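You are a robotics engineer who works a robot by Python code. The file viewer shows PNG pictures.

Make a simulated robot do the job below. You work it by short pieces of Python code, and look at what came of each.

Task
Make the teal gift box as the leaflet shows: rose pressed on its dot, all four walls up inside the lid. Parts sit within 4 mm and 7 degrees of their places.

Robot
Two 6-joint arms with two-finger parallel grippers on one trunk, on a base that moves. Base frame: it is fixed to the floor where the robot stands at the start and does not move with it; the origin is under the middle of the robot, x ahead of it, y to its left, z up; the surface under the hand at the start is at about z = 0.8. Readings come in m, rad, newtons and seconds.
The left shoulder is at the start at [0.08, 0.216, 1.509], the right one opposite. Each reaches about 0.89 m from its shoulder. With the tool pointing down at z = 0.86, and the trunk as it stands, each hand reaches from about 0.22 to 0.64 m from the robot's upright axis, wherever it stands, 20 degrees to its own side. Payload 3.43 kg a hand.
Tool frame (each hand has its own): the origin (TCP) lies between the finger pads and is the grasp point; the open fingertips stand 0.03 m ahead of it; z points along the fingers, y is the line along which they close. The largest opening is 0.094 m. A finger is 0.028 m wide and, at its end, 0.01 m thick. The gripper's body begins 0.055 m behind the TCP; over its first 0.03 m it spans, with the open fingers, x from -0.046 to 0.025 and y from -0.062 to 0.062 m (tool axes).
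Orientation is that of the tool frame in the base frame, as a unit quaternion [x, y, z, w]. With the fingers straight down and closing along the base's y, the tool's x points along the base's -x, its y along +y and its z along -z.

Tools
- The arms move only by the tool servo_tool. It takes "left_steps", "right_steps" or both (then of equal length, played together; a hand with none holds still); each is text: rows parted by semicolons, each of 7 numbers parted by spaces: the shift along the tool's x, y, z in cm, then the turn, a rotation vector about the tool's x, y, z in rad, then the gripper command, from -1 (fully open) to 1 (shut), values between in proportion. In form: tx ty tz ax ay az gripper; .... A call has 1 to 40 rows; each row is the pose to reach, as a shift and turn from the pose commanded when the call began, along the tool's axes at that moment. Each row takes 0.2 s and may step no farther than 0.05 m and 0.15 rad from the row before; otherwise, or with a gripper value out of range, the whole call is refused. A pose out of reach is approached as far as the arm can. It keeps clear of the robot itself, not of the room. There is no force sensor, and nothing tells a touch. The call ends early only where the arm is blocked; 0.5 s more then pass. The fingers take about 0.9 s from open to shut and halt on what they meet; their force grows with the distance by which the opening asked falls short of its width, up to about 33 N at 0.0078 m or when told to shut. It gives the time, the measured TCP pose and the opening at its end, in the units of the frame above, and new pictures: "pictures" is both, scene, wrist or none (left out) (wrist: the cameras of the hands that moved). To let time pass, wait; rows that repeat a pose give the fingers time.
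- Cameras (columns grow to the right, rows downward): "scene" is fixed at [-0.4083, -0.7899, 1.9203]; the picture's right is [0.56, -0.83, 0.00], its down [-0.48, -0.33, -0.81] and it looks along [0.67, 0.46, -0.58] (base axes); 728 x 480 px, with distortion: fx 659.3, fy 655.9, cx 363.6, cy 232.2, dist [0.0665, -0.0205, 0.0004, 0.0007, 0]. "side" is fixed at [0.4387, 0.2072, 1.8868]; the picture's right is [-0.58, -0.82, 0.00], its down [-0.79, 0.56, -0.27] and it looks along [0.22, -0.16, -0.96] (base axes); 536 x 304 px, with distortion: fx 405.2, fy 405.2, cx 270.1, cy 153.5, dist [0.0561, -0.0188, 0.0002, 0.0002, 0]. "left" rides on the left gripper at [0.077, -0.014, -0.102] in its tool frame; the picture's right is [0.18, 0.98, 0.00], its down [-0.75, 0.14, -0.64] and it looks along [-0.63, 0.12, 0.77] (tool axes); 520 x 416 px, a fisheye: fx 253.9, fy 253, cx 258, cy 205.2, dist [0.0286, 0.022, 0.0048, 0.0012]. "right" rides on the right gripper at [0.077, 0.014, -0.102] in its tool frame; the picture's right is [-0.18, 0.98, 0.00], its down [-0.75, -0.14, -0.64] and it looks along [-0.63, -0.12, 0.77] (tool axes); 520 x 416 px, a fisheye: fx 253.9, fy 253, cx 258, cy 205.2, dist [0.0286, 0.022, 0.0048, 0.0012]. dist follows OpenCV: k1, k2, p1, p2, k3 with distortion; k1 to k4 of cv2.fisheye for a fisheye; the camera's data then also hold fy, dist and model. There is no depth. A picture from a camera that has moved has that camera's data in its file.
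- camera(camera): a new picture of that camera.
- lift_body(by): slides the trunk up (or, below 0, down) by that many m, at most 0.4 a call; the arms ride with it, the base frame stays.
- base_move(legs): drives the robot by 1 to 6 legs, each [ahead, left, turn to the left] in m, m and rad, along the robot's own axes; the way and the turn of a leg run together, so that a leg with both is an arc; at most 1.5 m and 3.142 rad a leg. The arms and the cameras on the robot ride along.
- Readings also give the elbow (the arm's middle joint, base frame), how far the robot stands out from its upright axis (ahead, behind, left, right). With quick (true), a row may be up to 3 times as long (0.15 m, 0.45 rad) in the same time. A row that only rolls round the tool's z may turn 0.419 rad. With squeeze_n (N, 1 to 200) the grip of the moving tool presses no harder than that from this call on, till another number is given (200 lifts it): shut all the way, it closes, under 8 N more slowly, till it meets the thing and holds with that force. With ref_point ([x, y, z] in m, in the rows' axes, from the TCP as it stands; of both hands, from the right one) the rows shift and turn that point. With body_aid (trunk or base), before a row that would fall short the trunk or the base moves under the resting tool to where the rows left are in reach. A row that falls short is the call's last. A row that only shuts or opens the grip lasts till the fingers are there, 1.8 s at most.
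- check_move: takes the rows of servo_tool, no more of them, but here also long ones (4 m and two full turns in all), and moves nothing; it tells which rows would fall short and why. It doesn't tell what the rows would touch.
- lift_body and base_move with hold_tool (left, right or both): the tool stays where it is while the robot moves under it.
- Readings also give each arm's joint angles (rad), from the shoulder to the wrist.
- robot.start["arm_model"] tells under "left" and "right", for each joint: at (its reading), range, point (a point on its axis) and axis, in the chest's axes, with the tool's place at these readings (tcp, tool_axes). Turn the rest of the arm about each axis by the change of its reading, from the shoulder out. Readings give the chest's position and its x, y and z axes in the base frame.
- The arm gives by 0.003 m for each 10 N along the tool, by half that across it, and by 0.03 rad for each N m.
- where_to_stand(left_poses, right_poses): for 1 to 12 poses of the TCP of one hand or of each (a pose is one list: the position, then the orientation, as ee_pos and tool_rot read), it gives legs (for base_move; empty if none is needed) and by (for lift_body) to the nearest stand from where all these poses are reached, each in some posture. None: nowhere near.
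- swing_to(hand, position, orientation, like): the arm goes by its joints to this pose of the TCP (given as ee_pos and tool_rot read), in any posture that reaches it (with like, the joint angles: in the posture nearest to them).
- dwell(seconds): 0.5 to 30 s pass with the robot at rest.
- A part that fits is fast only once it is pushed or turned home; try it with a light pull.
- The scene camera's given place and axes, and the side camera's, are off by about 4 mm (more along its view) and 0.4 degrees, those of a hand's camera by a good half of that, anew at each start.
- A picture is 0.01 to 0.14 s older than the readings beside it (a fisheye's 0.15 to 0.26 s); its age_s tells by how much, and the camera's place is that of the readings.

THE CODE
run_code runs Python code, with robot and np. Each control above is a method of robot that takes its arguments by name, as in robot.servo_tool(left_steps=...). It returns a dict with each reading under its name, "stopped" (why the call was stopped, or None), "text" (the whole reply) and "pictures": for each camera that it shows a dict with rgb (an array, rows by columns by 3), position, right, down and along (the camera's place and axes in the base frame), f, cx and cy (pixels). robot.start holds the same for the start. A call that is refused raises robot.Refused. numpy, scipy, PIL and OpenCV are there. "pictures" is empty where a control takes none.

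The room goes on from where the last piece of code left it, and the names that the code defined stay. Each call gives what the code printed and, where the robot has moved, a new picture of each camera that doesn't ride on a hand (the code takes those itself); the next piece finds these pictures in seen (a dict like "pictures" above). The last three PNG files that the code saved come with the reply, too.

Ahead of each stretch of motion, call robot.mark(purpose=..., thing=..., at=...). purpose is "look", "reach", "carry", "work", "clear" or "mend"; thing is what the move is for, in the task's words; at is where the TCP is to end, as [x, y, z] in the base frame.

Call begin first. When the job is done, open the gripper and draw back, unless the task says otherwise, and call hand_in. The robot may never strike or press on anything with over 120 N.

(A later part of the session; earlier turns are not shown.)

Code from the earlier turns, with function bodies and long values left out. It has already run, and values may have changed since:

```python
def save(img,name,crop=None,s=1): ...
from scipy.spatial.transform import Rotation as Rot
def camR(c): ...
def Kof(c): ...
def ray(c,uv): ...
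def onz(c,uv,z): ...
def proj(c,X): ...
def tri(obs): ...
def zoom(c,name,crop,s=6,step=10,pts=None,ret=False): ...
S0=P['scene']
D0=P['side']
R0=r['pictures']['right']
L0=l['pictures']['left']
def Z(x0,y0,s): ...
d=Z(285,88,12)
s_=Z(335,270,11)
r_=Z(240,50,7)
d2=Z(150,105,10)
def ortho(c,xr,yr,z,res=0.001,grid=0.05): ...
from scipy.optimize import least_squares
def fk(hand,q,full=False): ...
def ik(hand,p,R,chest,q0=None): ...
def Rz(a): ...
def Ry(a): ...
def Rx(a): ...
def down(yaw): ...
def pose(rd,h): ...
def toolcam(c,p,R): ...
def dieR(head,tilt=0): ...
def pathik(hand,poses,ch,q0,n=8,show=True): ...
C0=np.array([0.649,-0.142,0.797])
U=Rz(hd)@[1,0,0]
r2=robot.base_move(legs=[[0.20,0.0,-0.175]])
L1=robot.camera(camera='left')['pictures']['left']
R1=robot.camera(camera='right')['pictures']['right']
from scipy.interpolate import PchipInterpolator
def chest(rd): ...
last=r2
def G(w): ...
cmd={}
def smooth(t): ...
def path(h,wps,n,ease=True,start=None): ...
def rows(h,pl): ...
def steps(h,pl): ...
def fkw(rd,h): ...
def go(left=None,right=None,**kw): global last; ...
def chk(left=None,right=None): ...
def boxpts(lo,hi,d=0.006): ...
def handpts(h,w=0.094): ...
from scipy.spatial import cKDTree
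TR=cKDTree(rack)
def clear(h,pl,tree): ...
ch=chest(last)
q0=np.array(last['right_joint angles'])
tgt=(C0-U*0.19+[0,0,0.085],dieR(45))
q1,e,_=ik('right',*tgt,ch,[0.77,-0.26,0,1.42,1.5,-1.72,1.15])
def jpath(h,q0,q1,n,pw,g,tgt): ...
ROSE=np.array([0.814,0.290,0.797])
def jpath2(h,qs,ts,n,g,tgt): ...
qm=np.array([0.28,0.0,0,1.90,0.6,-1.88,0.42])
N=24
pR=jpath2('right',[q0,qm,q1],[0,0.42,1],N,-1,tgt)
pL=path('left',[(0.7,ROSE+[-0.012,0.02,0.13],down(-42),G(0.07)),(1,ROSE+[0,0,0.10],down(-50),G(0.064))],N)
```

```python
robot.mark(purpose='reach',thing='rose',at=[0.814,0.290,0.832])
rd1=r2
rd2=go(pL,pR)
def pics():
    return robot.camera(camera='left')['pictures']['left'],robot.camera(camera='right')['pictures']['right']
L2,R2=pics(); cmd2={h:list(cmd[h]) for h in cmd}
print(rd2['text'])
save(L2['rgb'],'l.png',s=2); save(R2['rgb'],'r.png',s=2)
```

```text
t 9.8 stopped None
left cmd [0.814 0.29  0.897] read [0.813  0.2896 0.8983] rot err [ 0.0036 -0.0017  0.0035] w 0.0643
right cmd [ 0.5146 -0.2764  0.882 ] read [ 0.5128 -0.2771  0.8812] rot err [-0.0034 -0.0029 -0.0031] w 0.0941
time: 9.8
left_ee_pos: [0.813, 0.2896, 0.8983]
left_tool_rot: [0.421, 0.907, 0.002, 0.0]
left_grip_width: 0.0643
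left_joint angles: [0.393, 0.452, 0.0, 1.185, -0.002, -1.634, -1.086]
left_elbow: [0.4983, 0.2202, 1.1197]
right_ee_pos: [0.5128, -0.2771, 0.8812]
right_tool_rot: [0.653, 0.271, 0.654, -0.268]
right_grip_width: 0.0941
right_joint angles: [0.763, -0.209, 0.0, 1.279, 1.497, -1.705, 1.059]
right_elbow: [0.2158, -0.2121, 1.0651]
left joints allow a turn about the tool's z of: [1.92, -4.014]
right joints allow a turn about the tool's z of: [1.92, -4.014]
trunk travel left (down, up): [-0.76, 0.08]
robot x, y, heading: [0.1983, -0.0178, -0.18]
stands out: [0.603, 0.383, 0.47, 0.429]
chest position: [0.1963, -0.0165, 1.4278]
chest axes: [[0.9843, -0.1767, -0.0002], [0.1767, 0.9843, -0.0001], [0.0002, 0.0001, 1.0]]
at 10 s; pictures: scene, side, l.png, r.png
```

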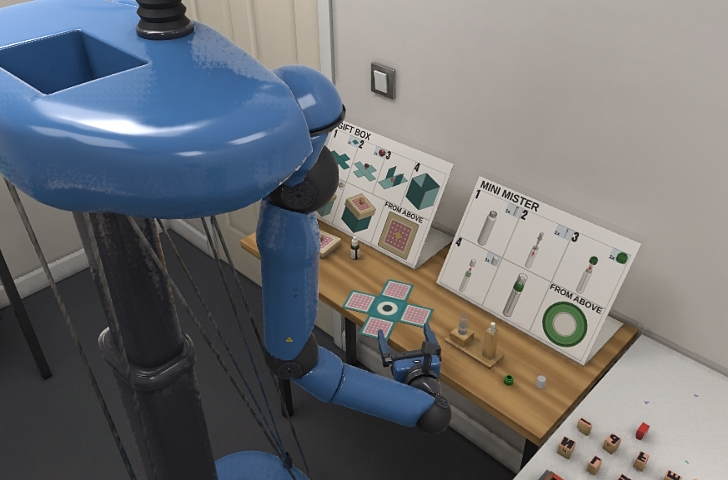

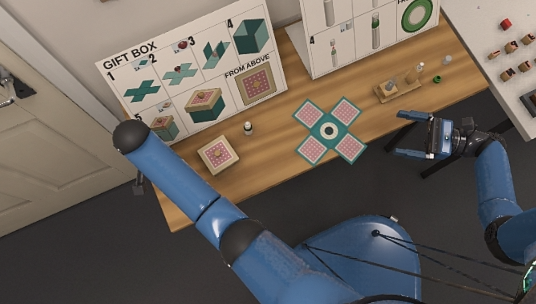

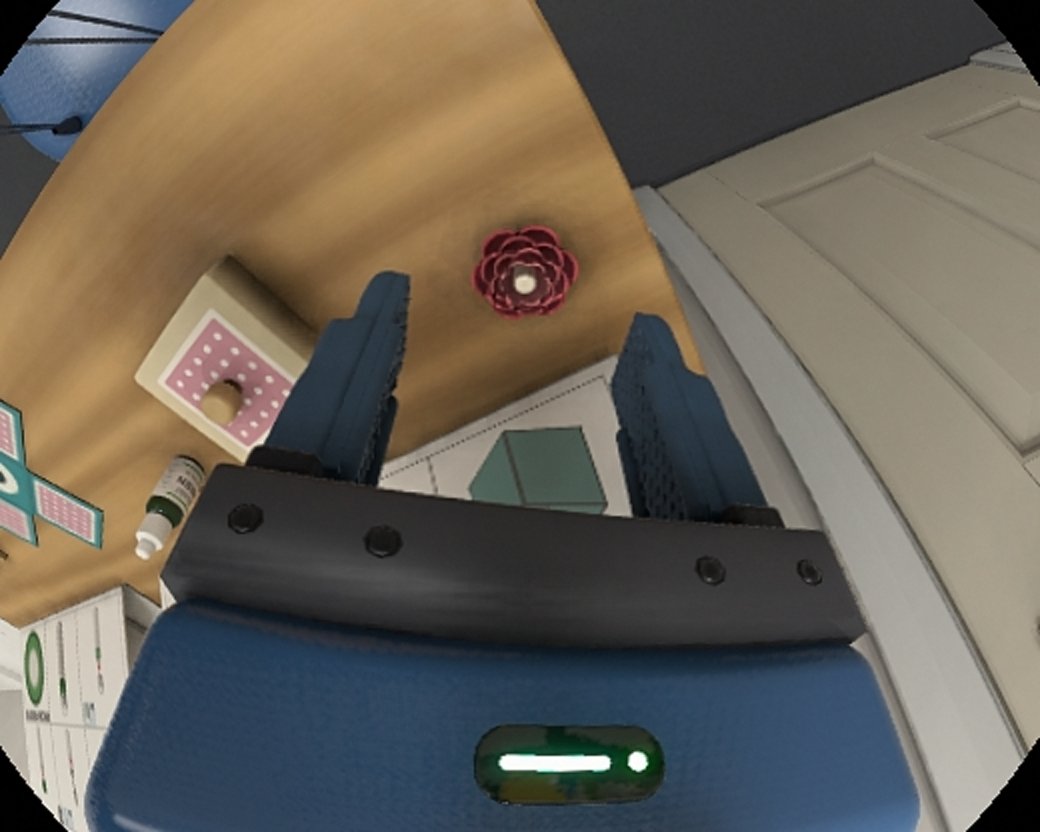

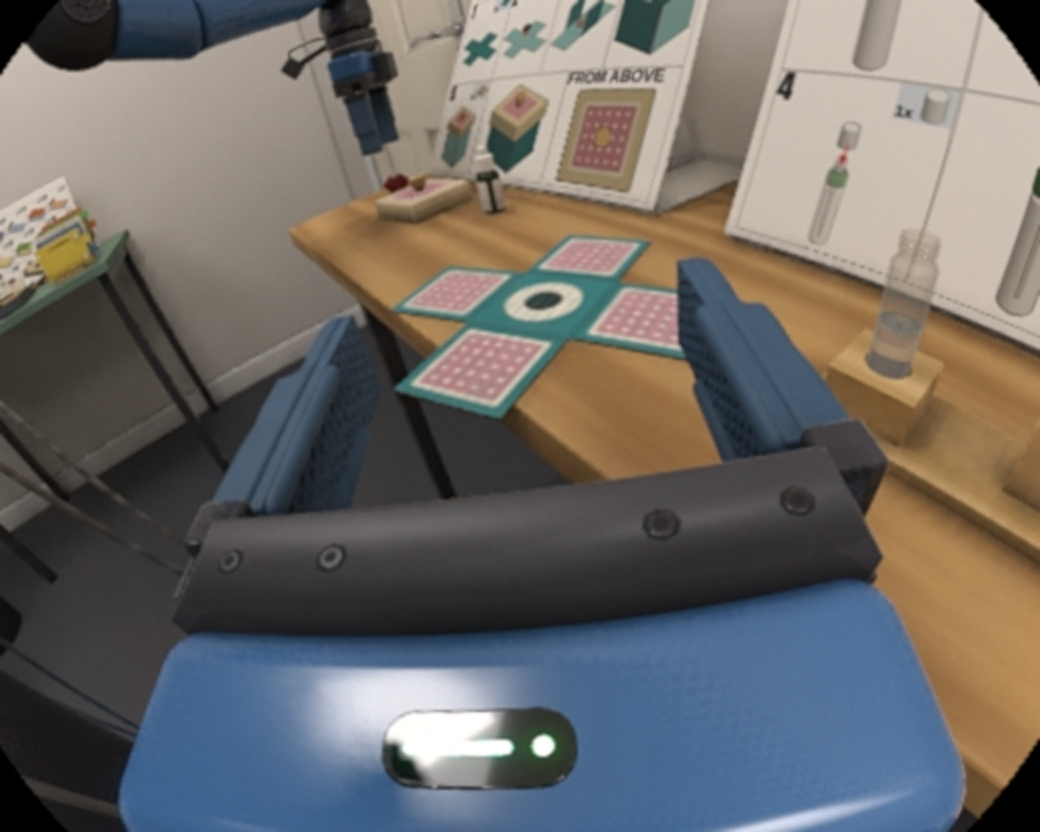

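```python
zoom(L2,'a.png',(225,100,300,175),13,step=5)
zoom(R2,'b.png',(190,105,350,215),8,step=5)
zoom(R2,'c.png',(140,0,280,120),9,step=5)
```

```text
at 10 s; pictures: a.png, b.png, c.png
```

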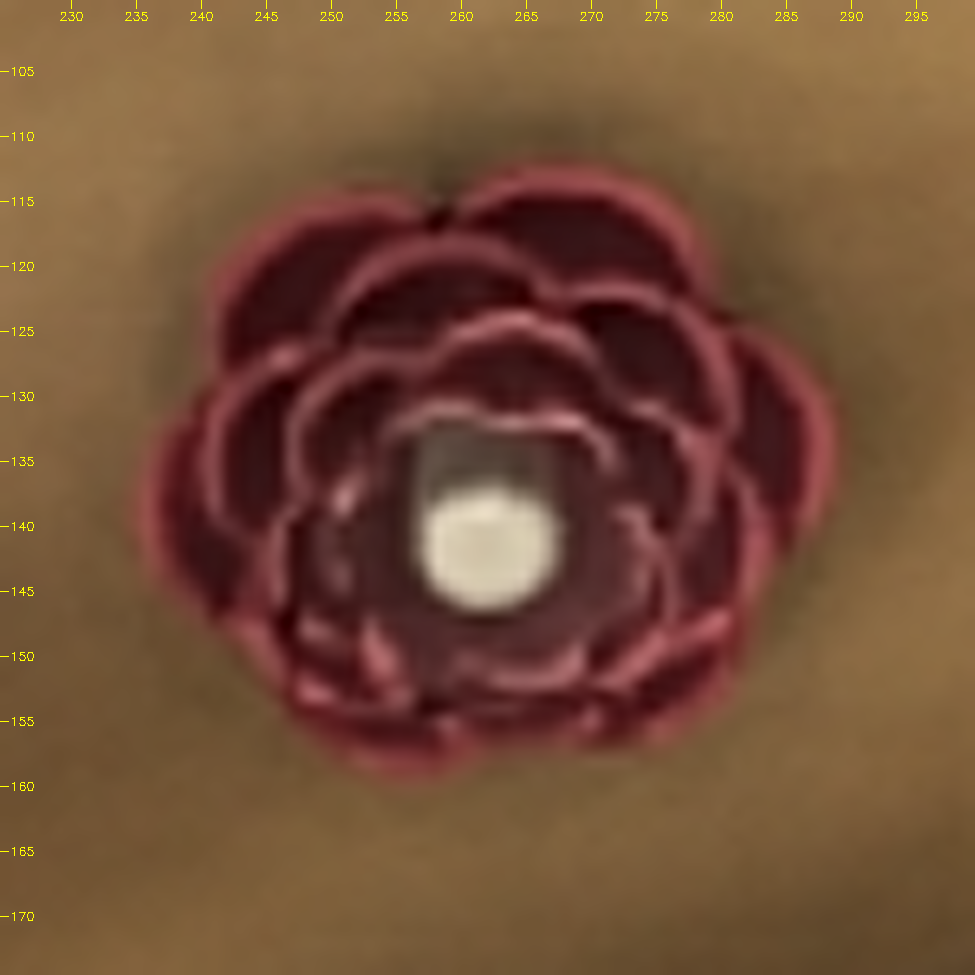

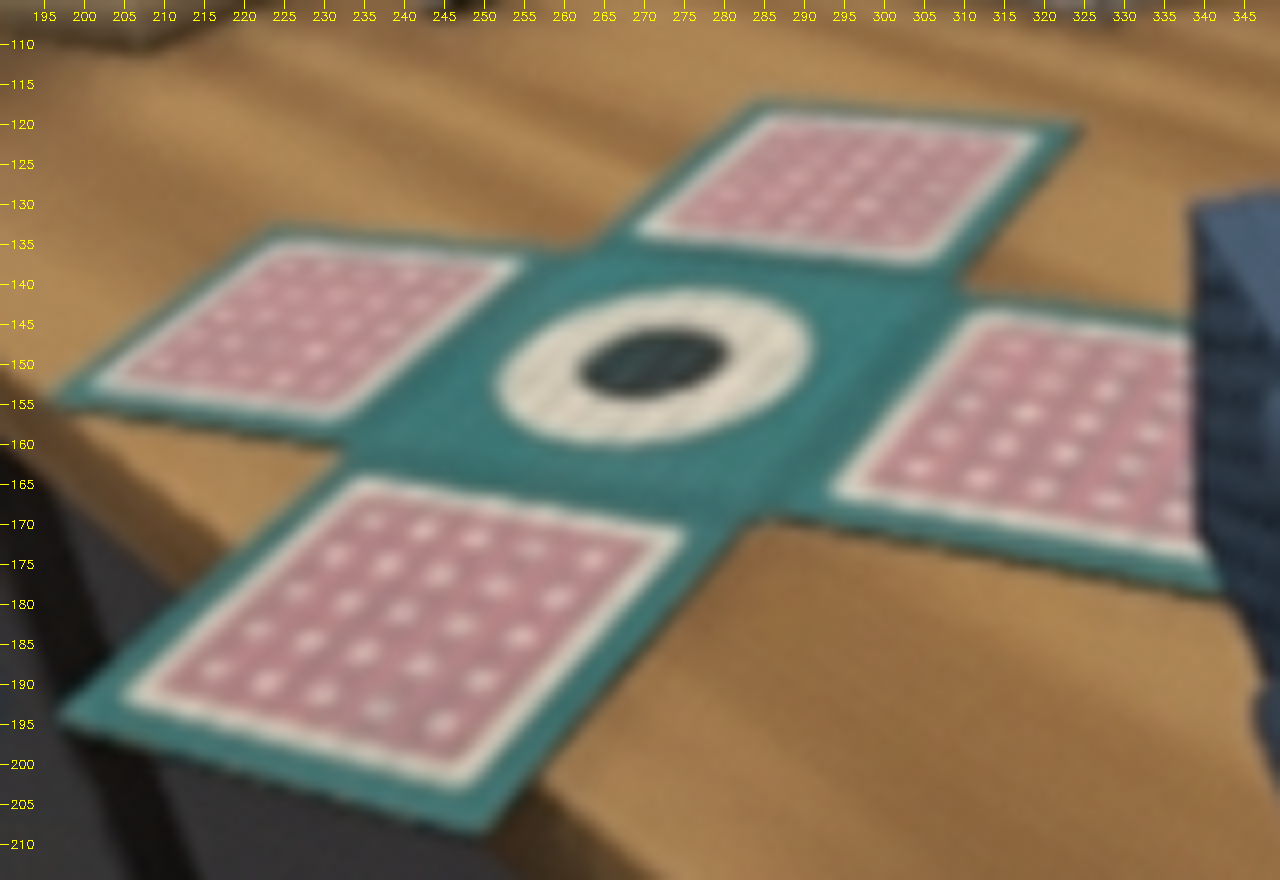

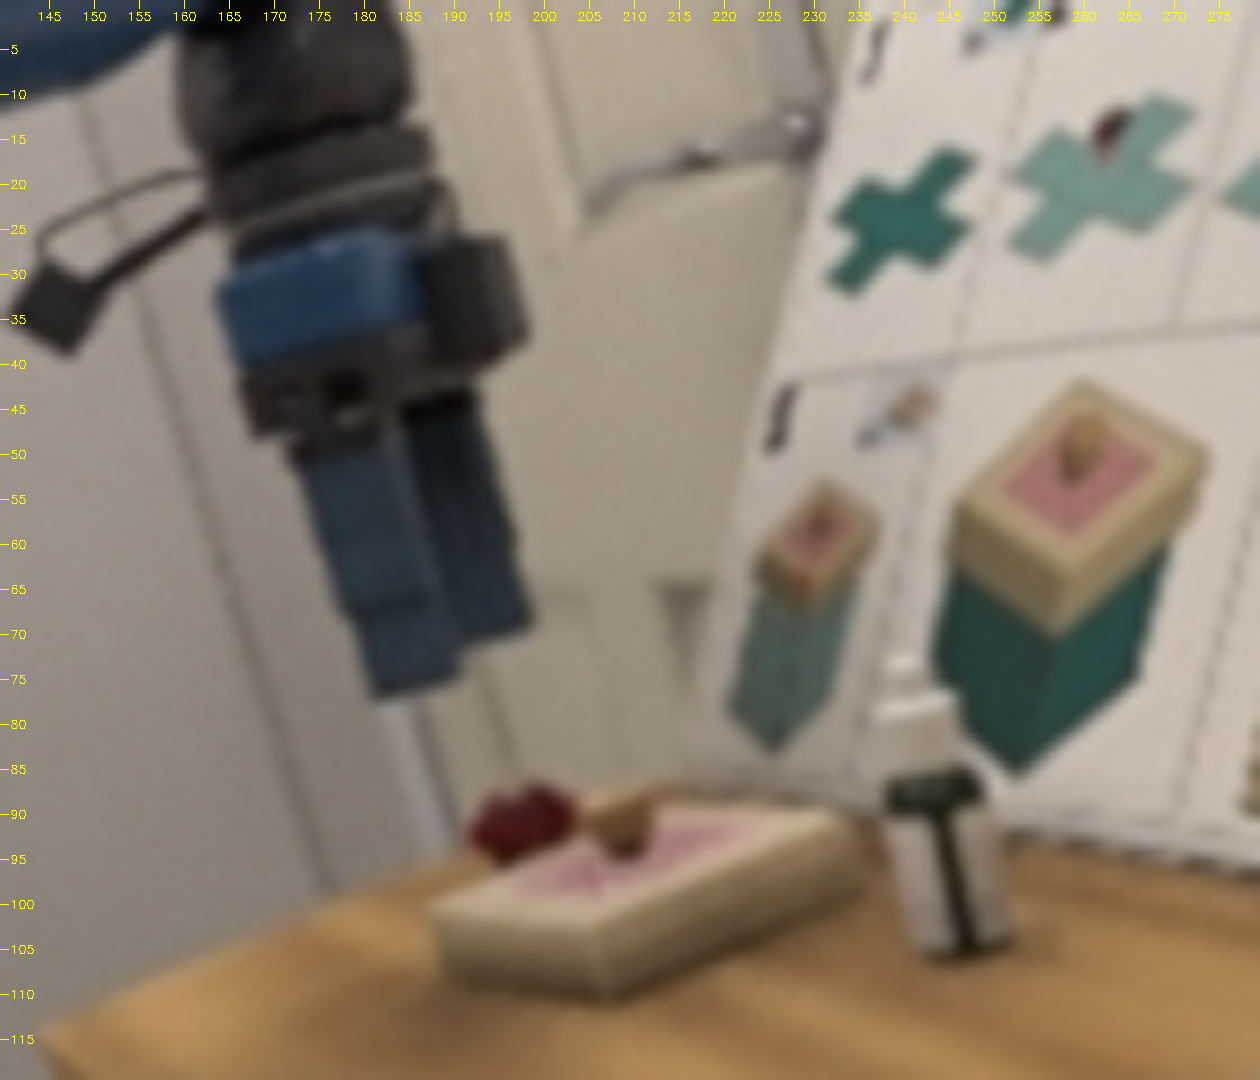

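```python
zoom(L2,'a.png',(60,120,170,240),9,step=5)
zoom(L1,'b.png',(0,100,140,185),9,step=5)
zoom(R1,'c.png',(305,0,500,110),6,step=5)
```

```text
at 10 s; pictures: a.png, b.png, c.png
```

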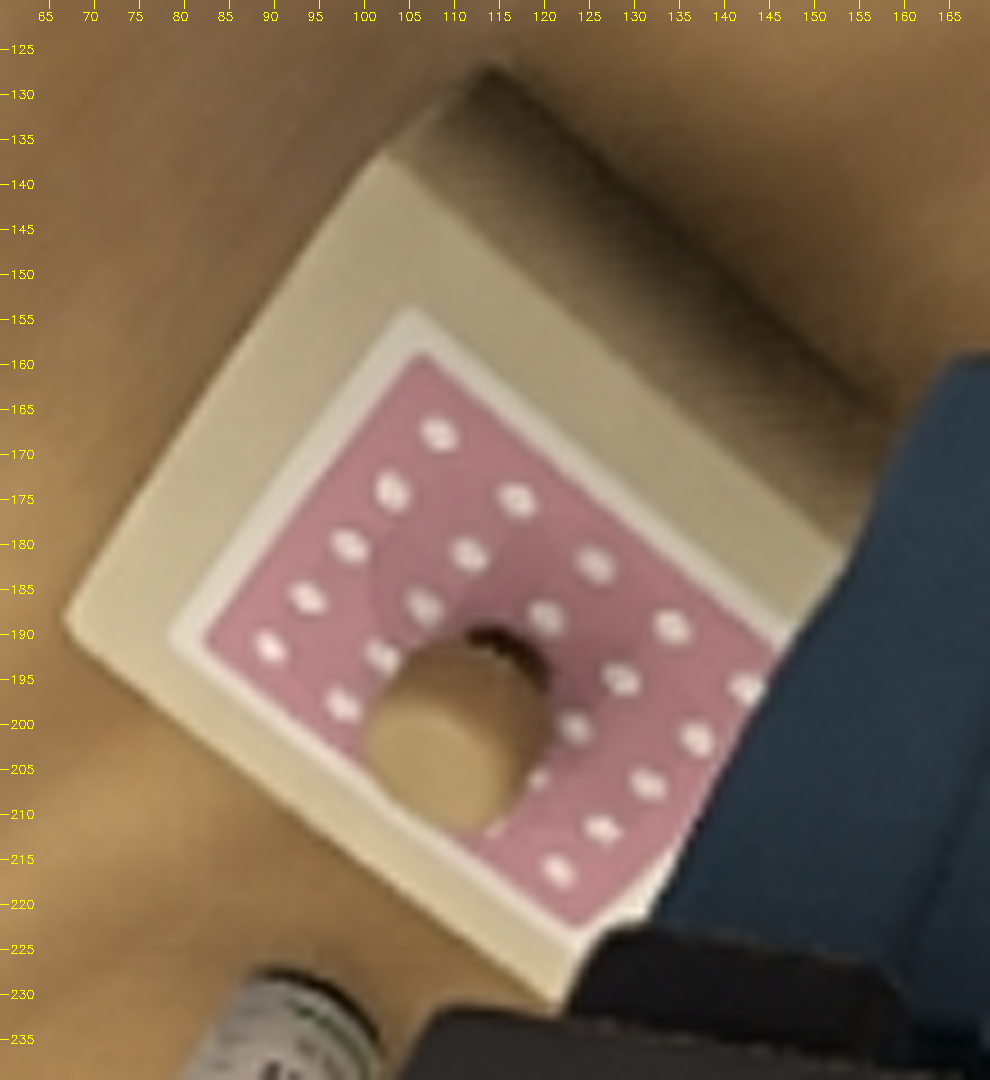

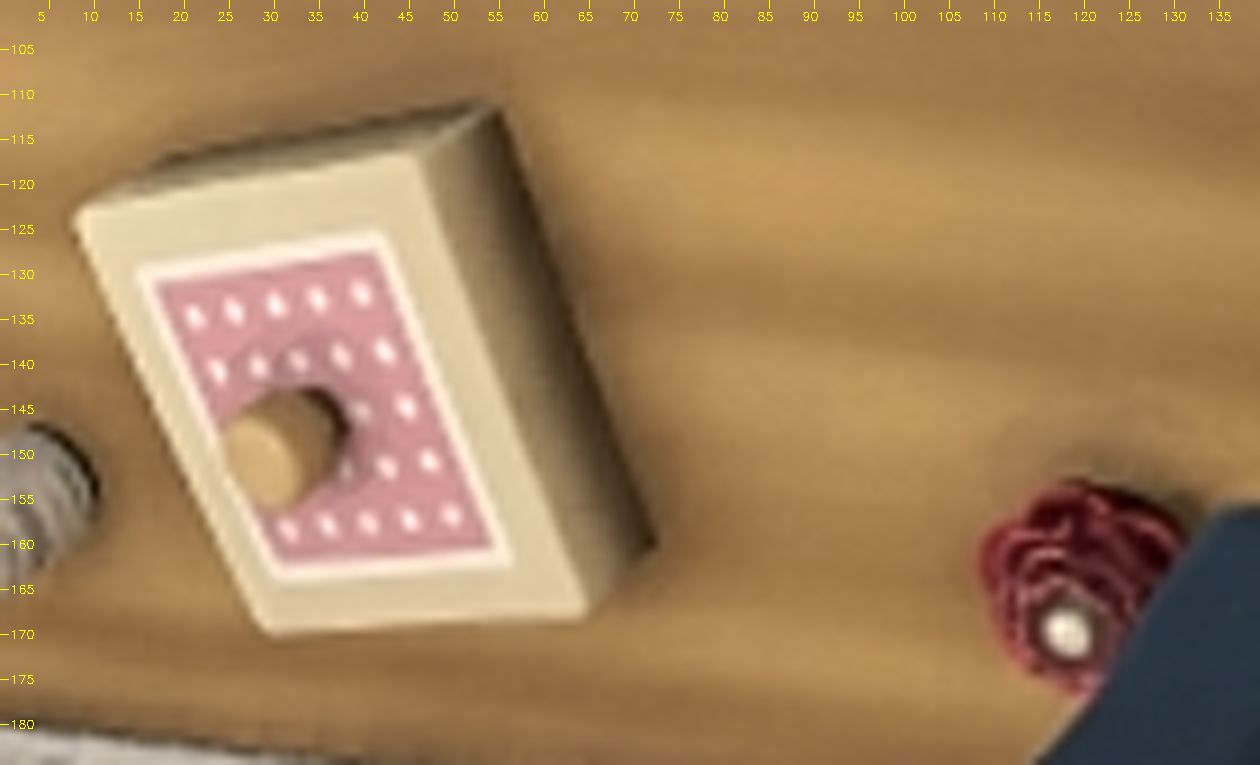

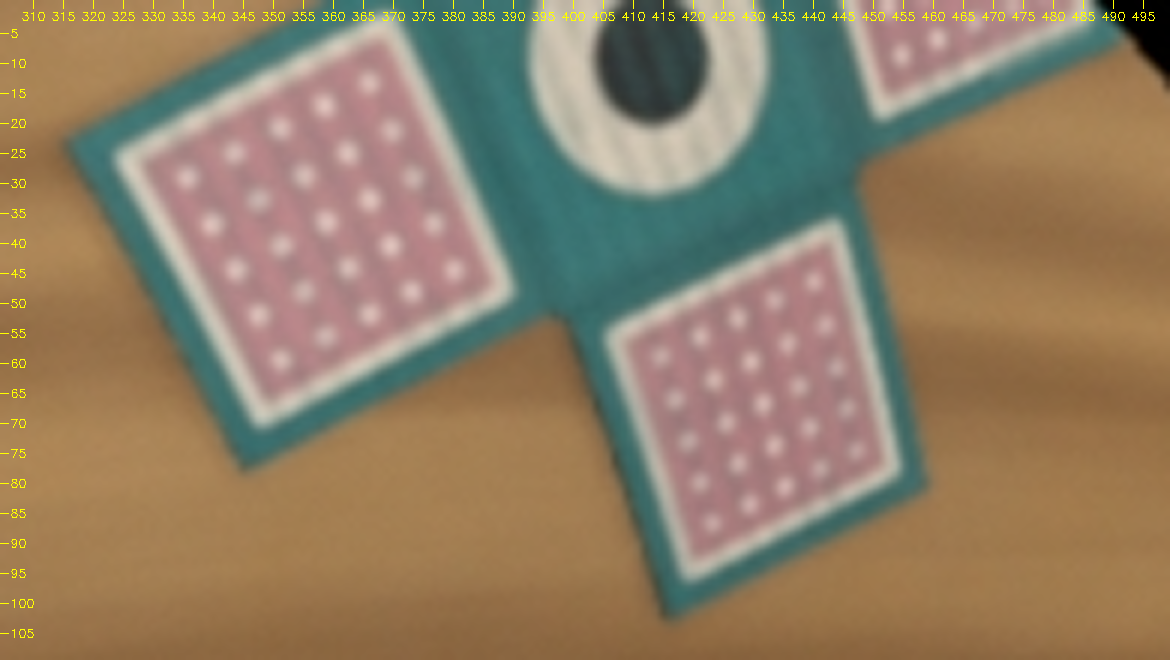

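```python
# nominal mounts (tool frame)
def mount_from(cs):
    Rm=Rot.from_matrix([R.T@camR(c) for c,(p,R) in cs]).mean().as_matrix()
    pm=np.array([R.T@(np.array(c['position'])-p) for c,(p,R) in cs]); return pm,Rm
pmL,RmL=mount_from([(L0,pose(robot.start,'left')),(L1,pose(rd1,'left')),(L2,pose(rd2,'left'))])
pmR,RmR=mount_from([(R0,pose(robot.start,'right')),(R1,pose(rd1,'right')),(R2,pose(rd2,'right'))])
print(pmL,pmR,RmL.T,RmR.T,sep='\n')
MN={'left':(np.array([0.077,-0.014,-0.102]),RmL),'right':(np.array([0.077,0.014,-0.102]),RmR)}
def toolpose(c,rd,h):
    pm,Rm=MN[h]; Rc=camR(c)@Rm.T; p,R=pose(rd,h)
    Ra=Rot.from_matrix([Rc,R]).mean().as_matrix()
    return 0.5*(p+np.array(c['position'])-Ra@pm),Ra
def mkcam(c,p,R):
    d=dict(c); d['position']=p; d['right'],d['down'],d['along']=R[:,0],R[:,1],R[:,2]; return d
shots={'L1':(L1,'left',toolpose(L1,rd1,'left')),'L2':(L2,'left',toolpose(L2,rd2,'left')),'R0':(R0,'right',toolpose(R0,robot.start,'right')),'R1':(R1,'right',toolpose(R1,rd1,'right')),'R2':(R2,'right',toolpose(R2,rd2,'right'))}
fixed={'S':S0,'D':D0}
OB=[]
def add(cam,z,**k):
    for n,v in k.items(): OB.append((cam,n,np.array(z(*v))))
# outer corners o_<wall><side>, white-square corners w_<wall><i/o><side>; wall 0 far,1 left,2 near,3 right; side p = to the left looking outward
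add('D',d,o_0p=(78,335),o_0m=(268,120),o_3p=(702,95),o_3m=(935,280),o_2p=(993,697),o_2m=(798,925),o_1p=(345,948),o_1m=(108,750),ctr=(528,513))
add('S',s_,o_0p=(588,100),o_0m=(868,160),o_3p=(1090,430),o_3m=(1000,645),o_2p=(573,783),o_2m=(265,703),o_1p=(75,410),o_1m=(190,218),ctr=(576,420))
add('R0',r_,o_0m=(570,978),o_3p=(208,855),o_3m=(88,615),o_2p=(265,198),o_2m=(597,73),o_1p=(995,290),o_1m=(1045,570),ctr=(588,577))
add('R1',Z(305,0,6),o_3m=(63,143),o_3p=(243,473),o_0m=(670,620),o_0p=(931,487),ctr=(652,58))
add('R2',Z(190,105,8),o_0p=(755,97),o_0m=(1087,122),o_1m=(272,224),o_1p=(45,400),o_2m=(55,716),o_2p=(487,834),ctr=(654,363))
add('D',d2,lid_FR=(728,293),lid_NR=(895,535),lid_NL=(637,707),lid_FL=(468,462),knob=(675,482),pearl=(153,632))
add('S',Z(275,200,14),lid_NL=(345,603),lid_FL=(603,406),knob=(632,508),pearl=(258,246))
add('R0',Z(400,140,10),lid_FR=(435,553),lid_NR=(540,203),lid_NL=(857,176),lid_FL=(738,508),knob=(692,415),pearl=(1023,485))
add('L1',Z(0,100,9),lid_NR=(72,213),lid_NL=(417,150),lid_FL=(590,616),lid_FR=(266,637),knob=(254,467),pearl=(1068,633),lidb_NL=(497,100),lidb_FL=(660,546))
add('L2',Z(60,120,9),lid_NL=(382,152),lid_NR=(60,625),lidb_NL=(492,60),knob=(425,768))
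add('L2',Z(225,100,13),pearl=(488,548))
add('R2',Z(140,0,9),lid_NL=(428,908),lid_NR=(598,921),lid_FR=(848,815),lidb_NR=(612,1003))
names=['zt','cx','cy','cyaw','Lh','Wh','lx','ly','lyaw','lh','ltop','ktop','px','py','pz']
x0g=np.array([0.797,0.649,-0.142,13.4,0.108,0.036,0.764,0.153,0,0.042,0.022,0.04,0.814,0.29,0.025])
def points(g):
    g=dict(zip(names,g)); Pn={}
    c=np.array([g['cx'],g['cy'],g['zt']+0.001]); Pn['ctr']=c
    for k in range(4):
        for s,sg in (('p',1),('m',-1)): Pn['o_%d%s'%(k,s)]=c+Rz(g['cyaw']+90*k)@[g['Lh'],sg*g['Wh'],0]
    for n,(a,b) in dict(FR=(1,-1),FL=(1,1),NR=(-1,-1),NL=(-1,1)).items():
        q=np.array([g['lx'],g['ly'],g['zt']])+Rz(g['lyaw'])@[a*g['lh'],b*g['lh'],0]
        Pn['lidb_'+n]=q; Pn['lid_'+n]=q+[0,0,g['ltop']]
    Pn['knob']=np.array([g['lx'],g['ly'],g['zt']+g['ktop']]); Pn['pearl']=np.array([g['px'],g['py'],g['zt']+g['pz']])
    return Pn
def rv(v): return Rot.from_rotvec(v).as_matrix()
def unpack(x):
    i=len(names); cams={}; pri=[]; M={}
    for k,c in fixed.items():
        e=x[i:i+6]; i+=6; pri+=list(e); cams[k]=mkcam(c,np.array(c['position'])+e[:3]*0.0035,rv(e[3:]*0.005)@camR(c))
    for h in ('left','right'):
        e=x[i:i+6]; i+=6; pri+=list(e); M[h]=(MN[h][0]+e[:3]*0.0018,rv(e[3:]*0.003)@MN[h][1])
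    for k,(c,h,(p,R)) in shots.items():
        e=x[i:i+6]; i+=6; pri+=list(e); Rt=rv(e[3:]*0.0015)@R; pt=p+e[:3]*0.0007
        cams[k]=mkcam(c,pt+Rt@M[h][0],Rt@M[h][1])
    return cams,M,np.array(pri)
def res(x):
    cams,M,pri=unpack(x); Pn=points(x[:len(names)])
    return np.r_[np.concatenate([(proj(cams[c],Pn[n])[0]-uv)/0.5 for c,n,uv in OB]),pri]
sol=least_squares(res,np.r_[x0g,np.zeros(6*(4+len(shots)))],x_scale='jac',loss='soft_l1')
cov=np.linalg.inv(sol.jac.T@sol.jac)
for n,v,s in zip(names,sol.x,np.sqrt(np.diag(cov))): print(n,round(v,4),'+-',round(s,4))
cams,MM,pri=unpack(sol.x); print(np.round(pri.reshape(-1,6),1)); print(MM['left'][0],MM['right'][0])
rr_=res(sol.x)[:2*len(OB)].reshape(-1,2)*0.5; print('rms',rr_.std()); print([(c,n,np.round(e,1)) for (c,n,_),e in zip(OB,rr_) if np.abs(e).max()>0.9])
```

```text
[[ 0.0764 -0.0165 -0.1021]
 [ 0.0764 -0.0146 -0.1028]
 [ 0.0765 -0.0134 -0.1017]]
[[ 0.0751  0.0152 -0.1025]
 [ 0.076   0.0141 -0.1013]
 [ 0.077   0.0164 -0.1019]]
[[ 0.1843  0.9829 -0.0004]
 [-0.7533  0.141  -0.6424]
 [-0.6313  0.1187  0.7664]]
[[-0.183   0.9831  0.0011]
 [-0.7534 -0.1395 -0.6426]
 [-0.6316 -0.1185  0.7662]]
zt 0.801 +- 0.0013
cx 0.6536 +- 0.0011
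cy -0.1427 +- 0.0007
cyaw 13.4551 +- 0.1493
Lh 0.1099 +- 0.0003
Wh 0.0362 +- 0.0002
lx 0.7688 +- 0.0012
ly 0.1533 +- 0.0011
lyaw -0.8342 +- 0.2926
lh 0.0418 +- 0.0002
ltop 0.0218 +- 0.0006
ktop 0.0396 +- 0.0009
px 0.8188 +- 0.0014
py 0.2903 +- 0.0012
pz 0.0232 +- 0.0012
[[ 0.4  0.4  0.1  1.3 -0.2 -1.5]
 [ 0.3  0.2  0.6  0.  -0.6  0.3]
 [ 0.3  0.1  1.2 -0.3  1.3 -0.1]
 [-0.4 -0.3 -0.2  0.2 -1.  -0. ]
 [-0.3  0.3 -0.3  0.3  0.2 -0.3]
 [-0.1 -0.3 -0.   0.   0.1  0.3]
 [ 0.5  0.2  0.4  0.  -0.4  0.1]
 [-0.4 -0.3 -0.3 -0.3  0.1  0. ]
 [ 0.1 -0.   0.   0.1  0.1 -0.2]]
[ 0.0776 -0.0139 -0.0999] [ 0.0763  0.0135 -0.1024]
rms 0.28363981977368424
[('L2', 'knob', array([1. , 0.2])), ('R2', 'lid_NR', array([-1. ,  0.2]))]
at 10 s; pictures: none, as the robot has not moved
```

```python
GEO=dict(zip(names,sol.x)); ZT=GEO['zt']
zz=Z(225,100,13)
tips=[zz(*p) for p in [(275,215),(630,170),(836,440),(700,725),(355,770),(138,505)]]
for z in (0.008,0.011,0.014,0.017):
    X=onz(cams['L2'],tips,ZT+z)[:,:2]-[GEO['px'],GEO['py']]
    print(z,X.mean(0),np.hypot(*(X-X.mean(0)).T),np.degrees(np.arctan2(X[:,1],X[:,0])).round(0))
save(ortho(cams['L2'],(0.785,0.855),(0.255,0.325),ZT+0.014,0.0001,0.01),'a.png')
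zoom(S0,'b.png',(280,208,306,232),30,step=5,pts=proj(cams['S'],[(GEO['px'],GEO['py'],ZT+z) for z in (0,0.01,0.02)]+[(GEO['px']+.02*np.cos(a),GEO['py']+.02*np.sin(a),ZT+0.014) for a in np.arange(0,6.28,0.52)]))
```

```text
0.008 [ 0.0021 -0.001 ] [0.0216 0.0218 0.0216 0.0224 0.0227 0.0219] [-180.  115.   52.   -3.  -58. -118.]
0.011 [ 0.001  -0.0002] [0.0213 0.0215 0.0212 0.022  0.0223 0.0216] [ 178.  117.   55.   -2.  -59. -122.]
0.014 [-0.0001  0.0005] [0.021  0.0211 0.0209 0.0217 0.022  0.0212] [ 176.  118.   59.    0.  -61. -126.]
0.017 [-0.0012  0.0013] [0.0206 0.0208 0.0205 0.0213 0.0216 0.0209] [ 174.  120.   63.    3.  -62. -129.]
at 10 s; pictures: a.png, b.png
```

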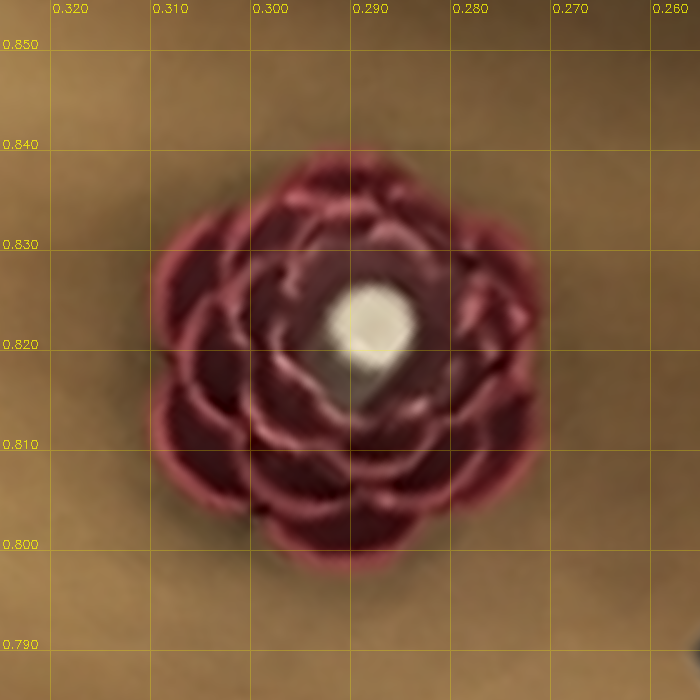

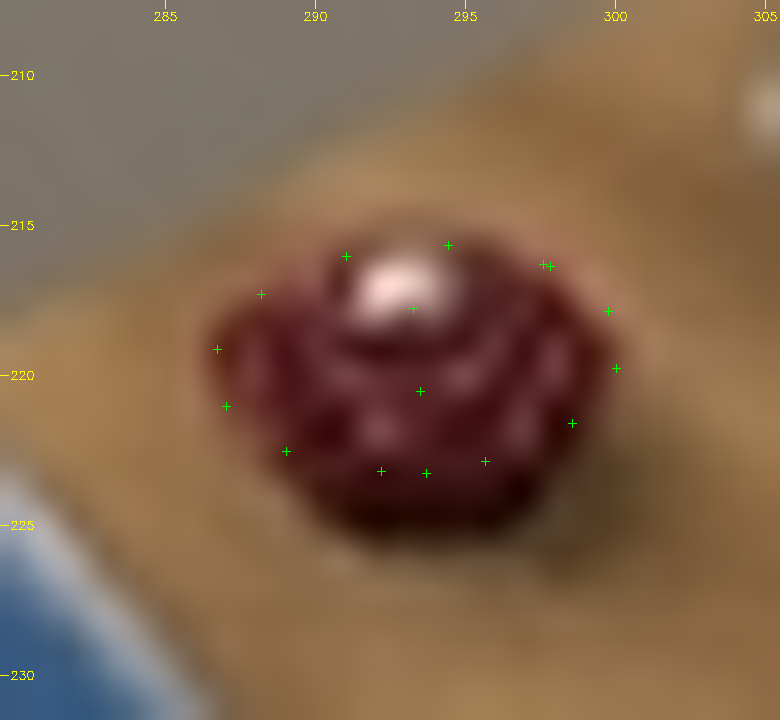

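```python
def batool(k,h):
    c=cams[k]; Rt=camR(c)@MM[h][1].T; return np.array(c['position'])-Rt@MM[h][0],Rt
OFF={}
for k,h in (('L2','left'),('R2','right')):
    p,R=batool(k,h); OFF[h]=cmd2[h][0]-p; print(h,p,OFF[h],Rot.from_matrix(cmd2[h][1]@R.T).as_rotvec())
gp=np.array([0.8188,0.2905,ZT+0.034])+OFF['left']
pL=path('left',[(0.55,gp+[0,0,0.025],down(-60),G(0.058)),(1,gp,down(-60),G(0.056))],8)
robot.mark(purpose='reach',thing='rose',at=list(gp))
rd3=go(pL)
L3=robot.camera(camera='left')['pictures']['left']
zoom(L3,'a.png',(160,90,370,260),5)
cT=lambda h,c: mkcam(c,MM[h][0],MM[h][1])
```

```text
left [0.8133 0.2894 0.8981] [ 0.0007  0.0006 -0.0011] [-0.0036  0.0014 -0.0037]
right [ 0.5137 -0.2779  0.8813] [0.001  0.0015 0.0007] [0.0026 0.0028 0.0029]
t 12.1 stopped None
left cmd [0.8195 0.2911 0.8338] read [0.8197 0.2916 0.8329] rot err [ 0.0062 -0.0013 -0.0028] w 0.0559
at 12 s; pictures: scene, side, a.png
```

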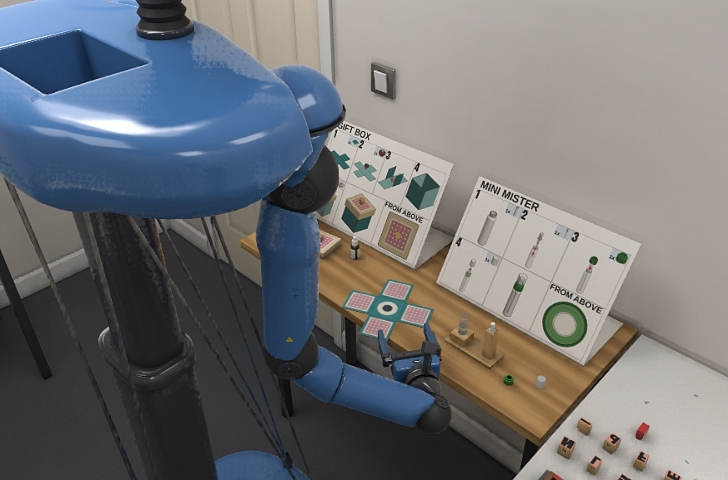

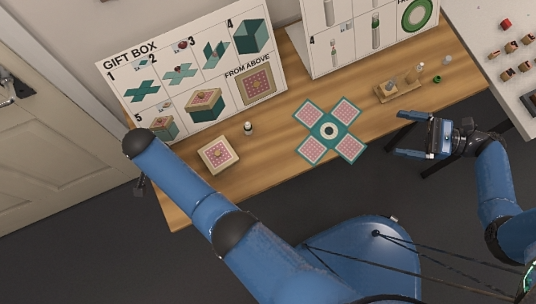

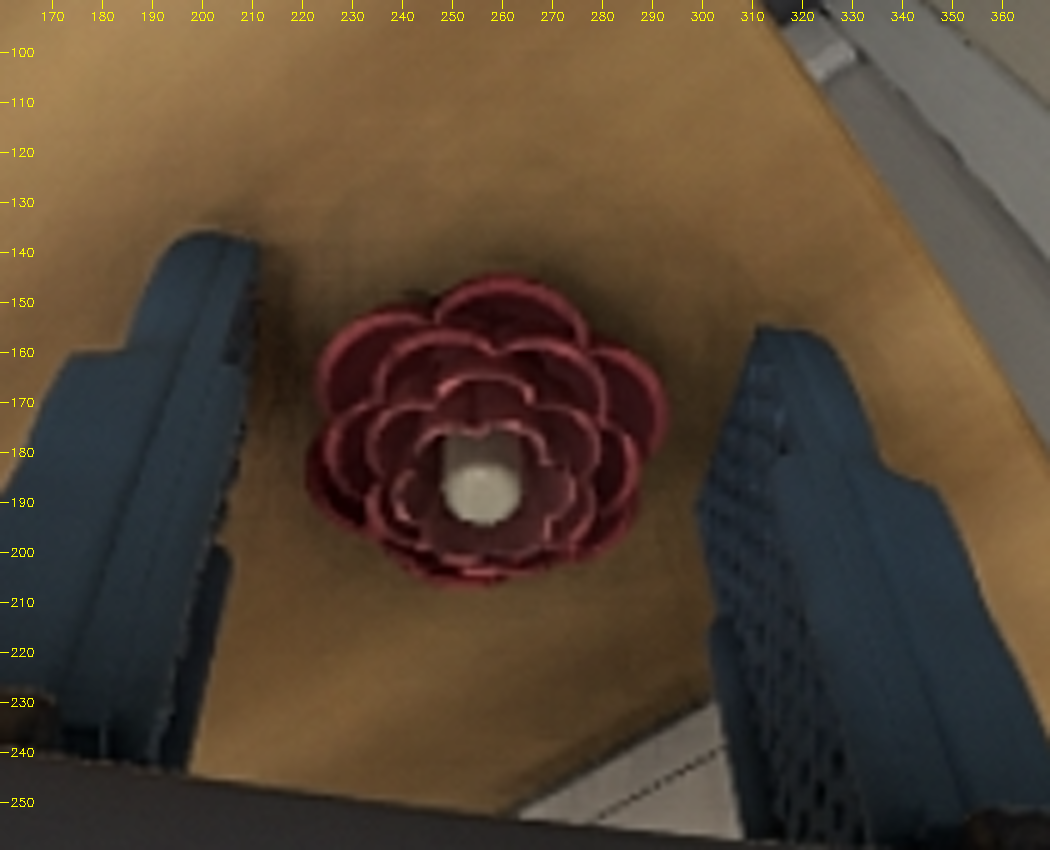

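```python
shots['L3']=(L3,'left',toolpose(L3,rd3,'left')); add('L3',Z(160,90,5),pearl=(482,494))
sol=least_squares(res,np.r_[sol.x,np.zeros(6)],x_scale='jac',loss='soft_l1'); cams,MM,pri=unpack(sol.x); GEO=dict(zip(names,sol.x)); print({k:round(v,4) for k,v in GEO.items()})
p,R=batool('L3','left'); print(p,'pearl in tool',R.T@(points(sol.x)['pearl']-p))
rd4=go([(cmd['left'][0],cmd['left'][1],1.0)],squeeze_n=20)
L4=robot.camera(camera='left')['pictures']['left']
zoom(L4,'a.png',(190,110,330,230),8)
```

```text
{'zt': np.float64(0.8009), 'cx': np.float64(0.6537), 'cy': np.float64(-0.1427), 'cyaw': np.float64(13.4434), 'Lh': np.float64(0.1099), 'Wh': np.float64(0.0362), 'lx': np.float64(0.769), 'ly': np.float64(0.1533), 'lyaw': np.float64(-0.8473), 'lh': np.float64(0.0417), 'ltop': np.float64(0.0218), 'ktop': np.float64(0.0396), 'px': np.float64(0.8191), 'py': np.float64(0.2903), 'pz': np.float64(0.0232)}
[0.8193 0.2907 0.8332] pearl in tool [-0.0003 -0.0005  0.0091]
t 13.2 stopped None
left cmd [0.8195 0.2911 0.8338] read [0.8199 0.2916 0.8327] rot err [ 0.0045 -0.0003 -0.0028] w 0.0381
at 13 s; pictures: scene, side, a.png
```

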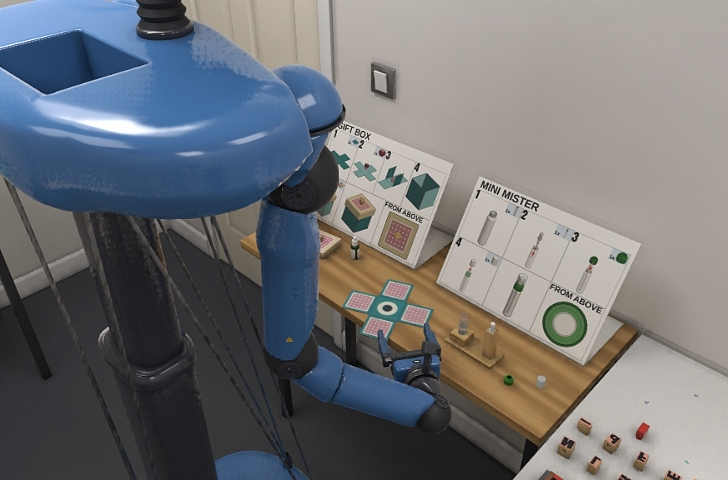

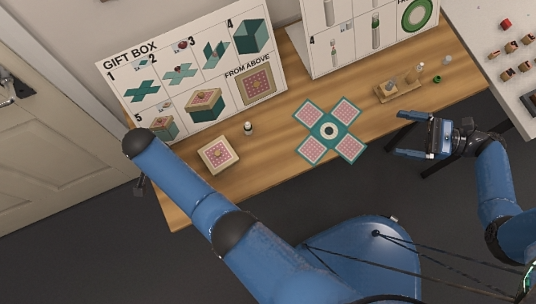

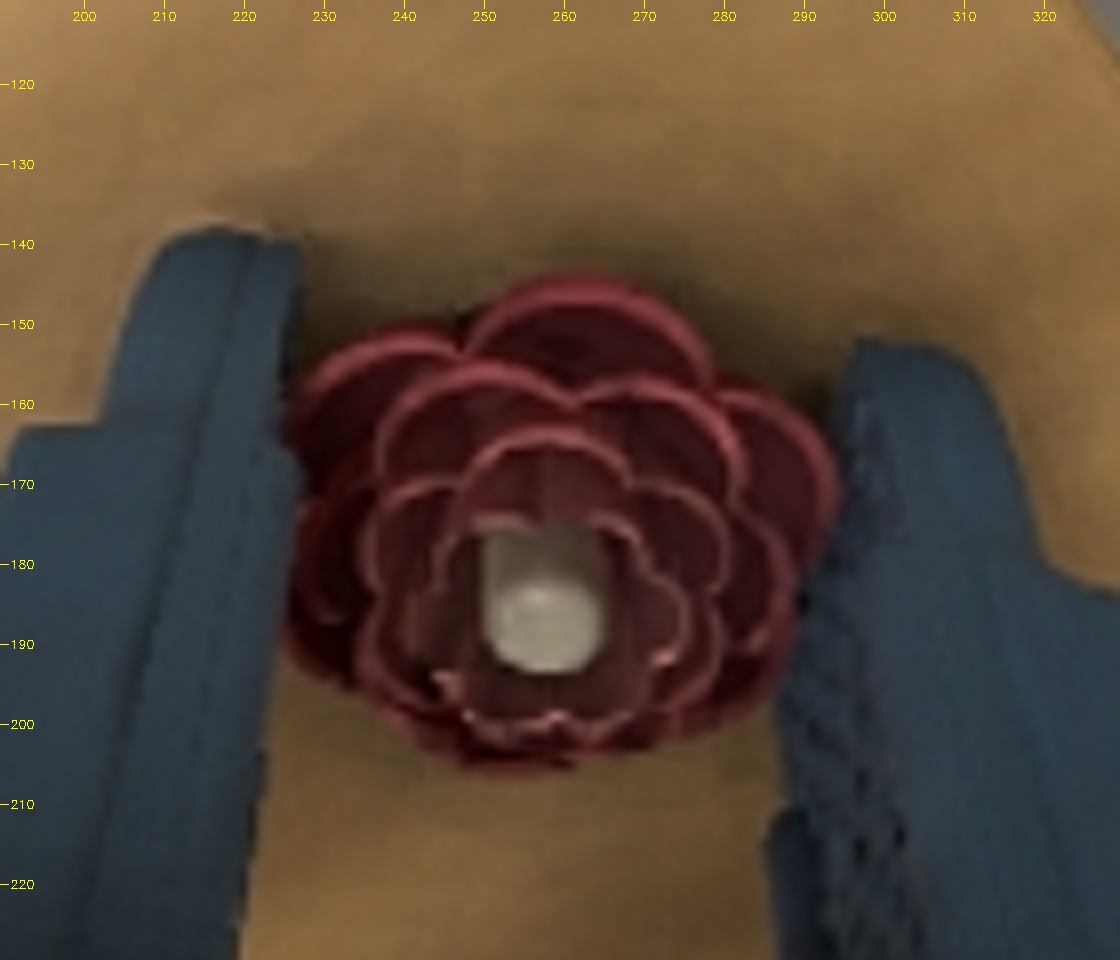

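```python
DOT=np.array([GEO['cx'],GEO['cy'],GEO['zt']]); CY=GEO['cyaw']
g0=cmd['left'][0].copy(); ZG=g0[2]
end=np.array([DOT[0],DOT[1],ZG+0.024])
pL=path('left',[(0.14,g0+[-0.004,-0.004,0.04],down(-60.5),1),(0.36,(0.755,0.20,ZG+0.08),down(-65),1),(0.6,(0.682,0.03,ZG+0.08),down(-71),1),(0.84,(DOT[0]+0.003,DOT[1]+0.02,ZG+0.052),down(CY-89.5),1),(1,end,down(CY-90),1)],22)
obst=np.vstack([boxpts((0.727,0.11,0.8),(0.812,0.196,0.823)),boxpts((0.759,0.143,0.8),(0.779,0.163,0.841)),boxpts((0.768,0.03,0.8),(0.794,0.057,0.879))]); TO=cKDTree(obst)
print(clear('left',pL,TO)); chk(pL)
robot.mark(purpose='carry',thing='rose',at=[DOT[0],DOT[1],ZG])
rd5=go(pL)
L5,R5=pics(); cmd5={h:list(cmd[h]) for h in cmd}
save(L5['rgb'],'l.png',s=2); save(R5['rgb'],'r.png',s=2)
```

```text
[0.0544 0.0539 0.0537 0.0548 0.0548 0.0521 0.0534 0.0556 0.054  0.0428 0.0432 0.0219 0.0301 0.05   0.0797 0.1093 0.1305 0.1405 0.1476 0.1504 0.1511
 0.1506]
L step (np.float64(0.047303531017642966), 0.024750630827492882)
every row is in reach
t 18.2 stopped None
left cmd [ 0.6537 -0.1427  0.8578] read [ 0.6535 -0.1433  0.8573] rot err [ 0.005  -0.0065  0.0007] w 0.0368
at 18 s; pictures: scene, side, l.png, r.png
```

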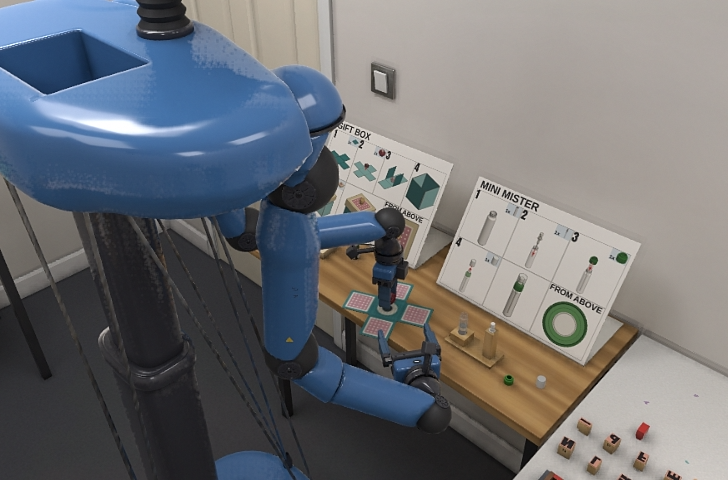

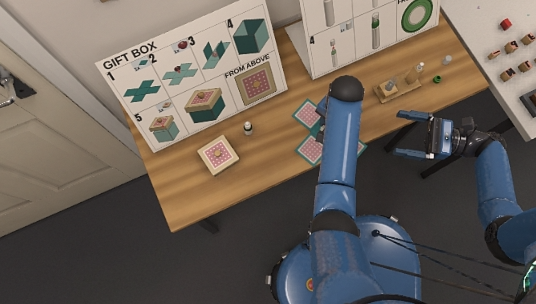

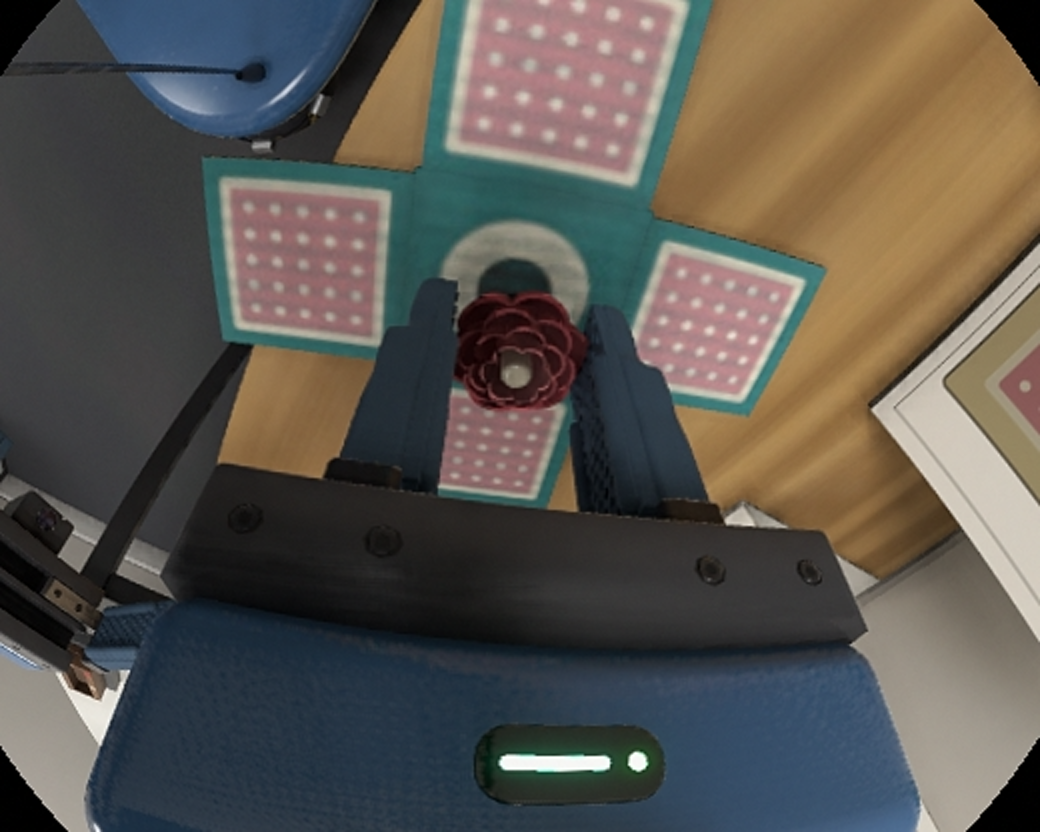

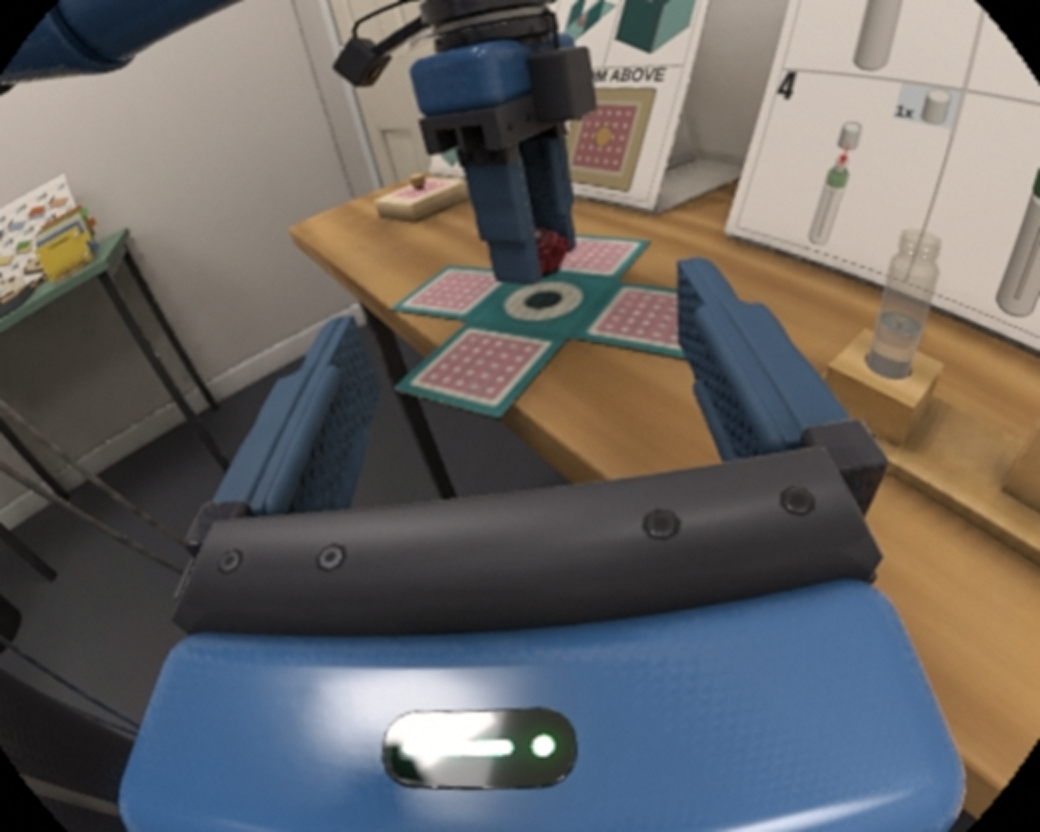

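```python
zoom(L5,'a.png',(190,100,330,220),8)
zoom(L5,'b.png',(95,0,420,260),4,step=20)
zoom(R5,'c.png',(225,85,320,175),12,step=5)
```

```text
at 18 s; pictures: a.png, b.png, c.png
```

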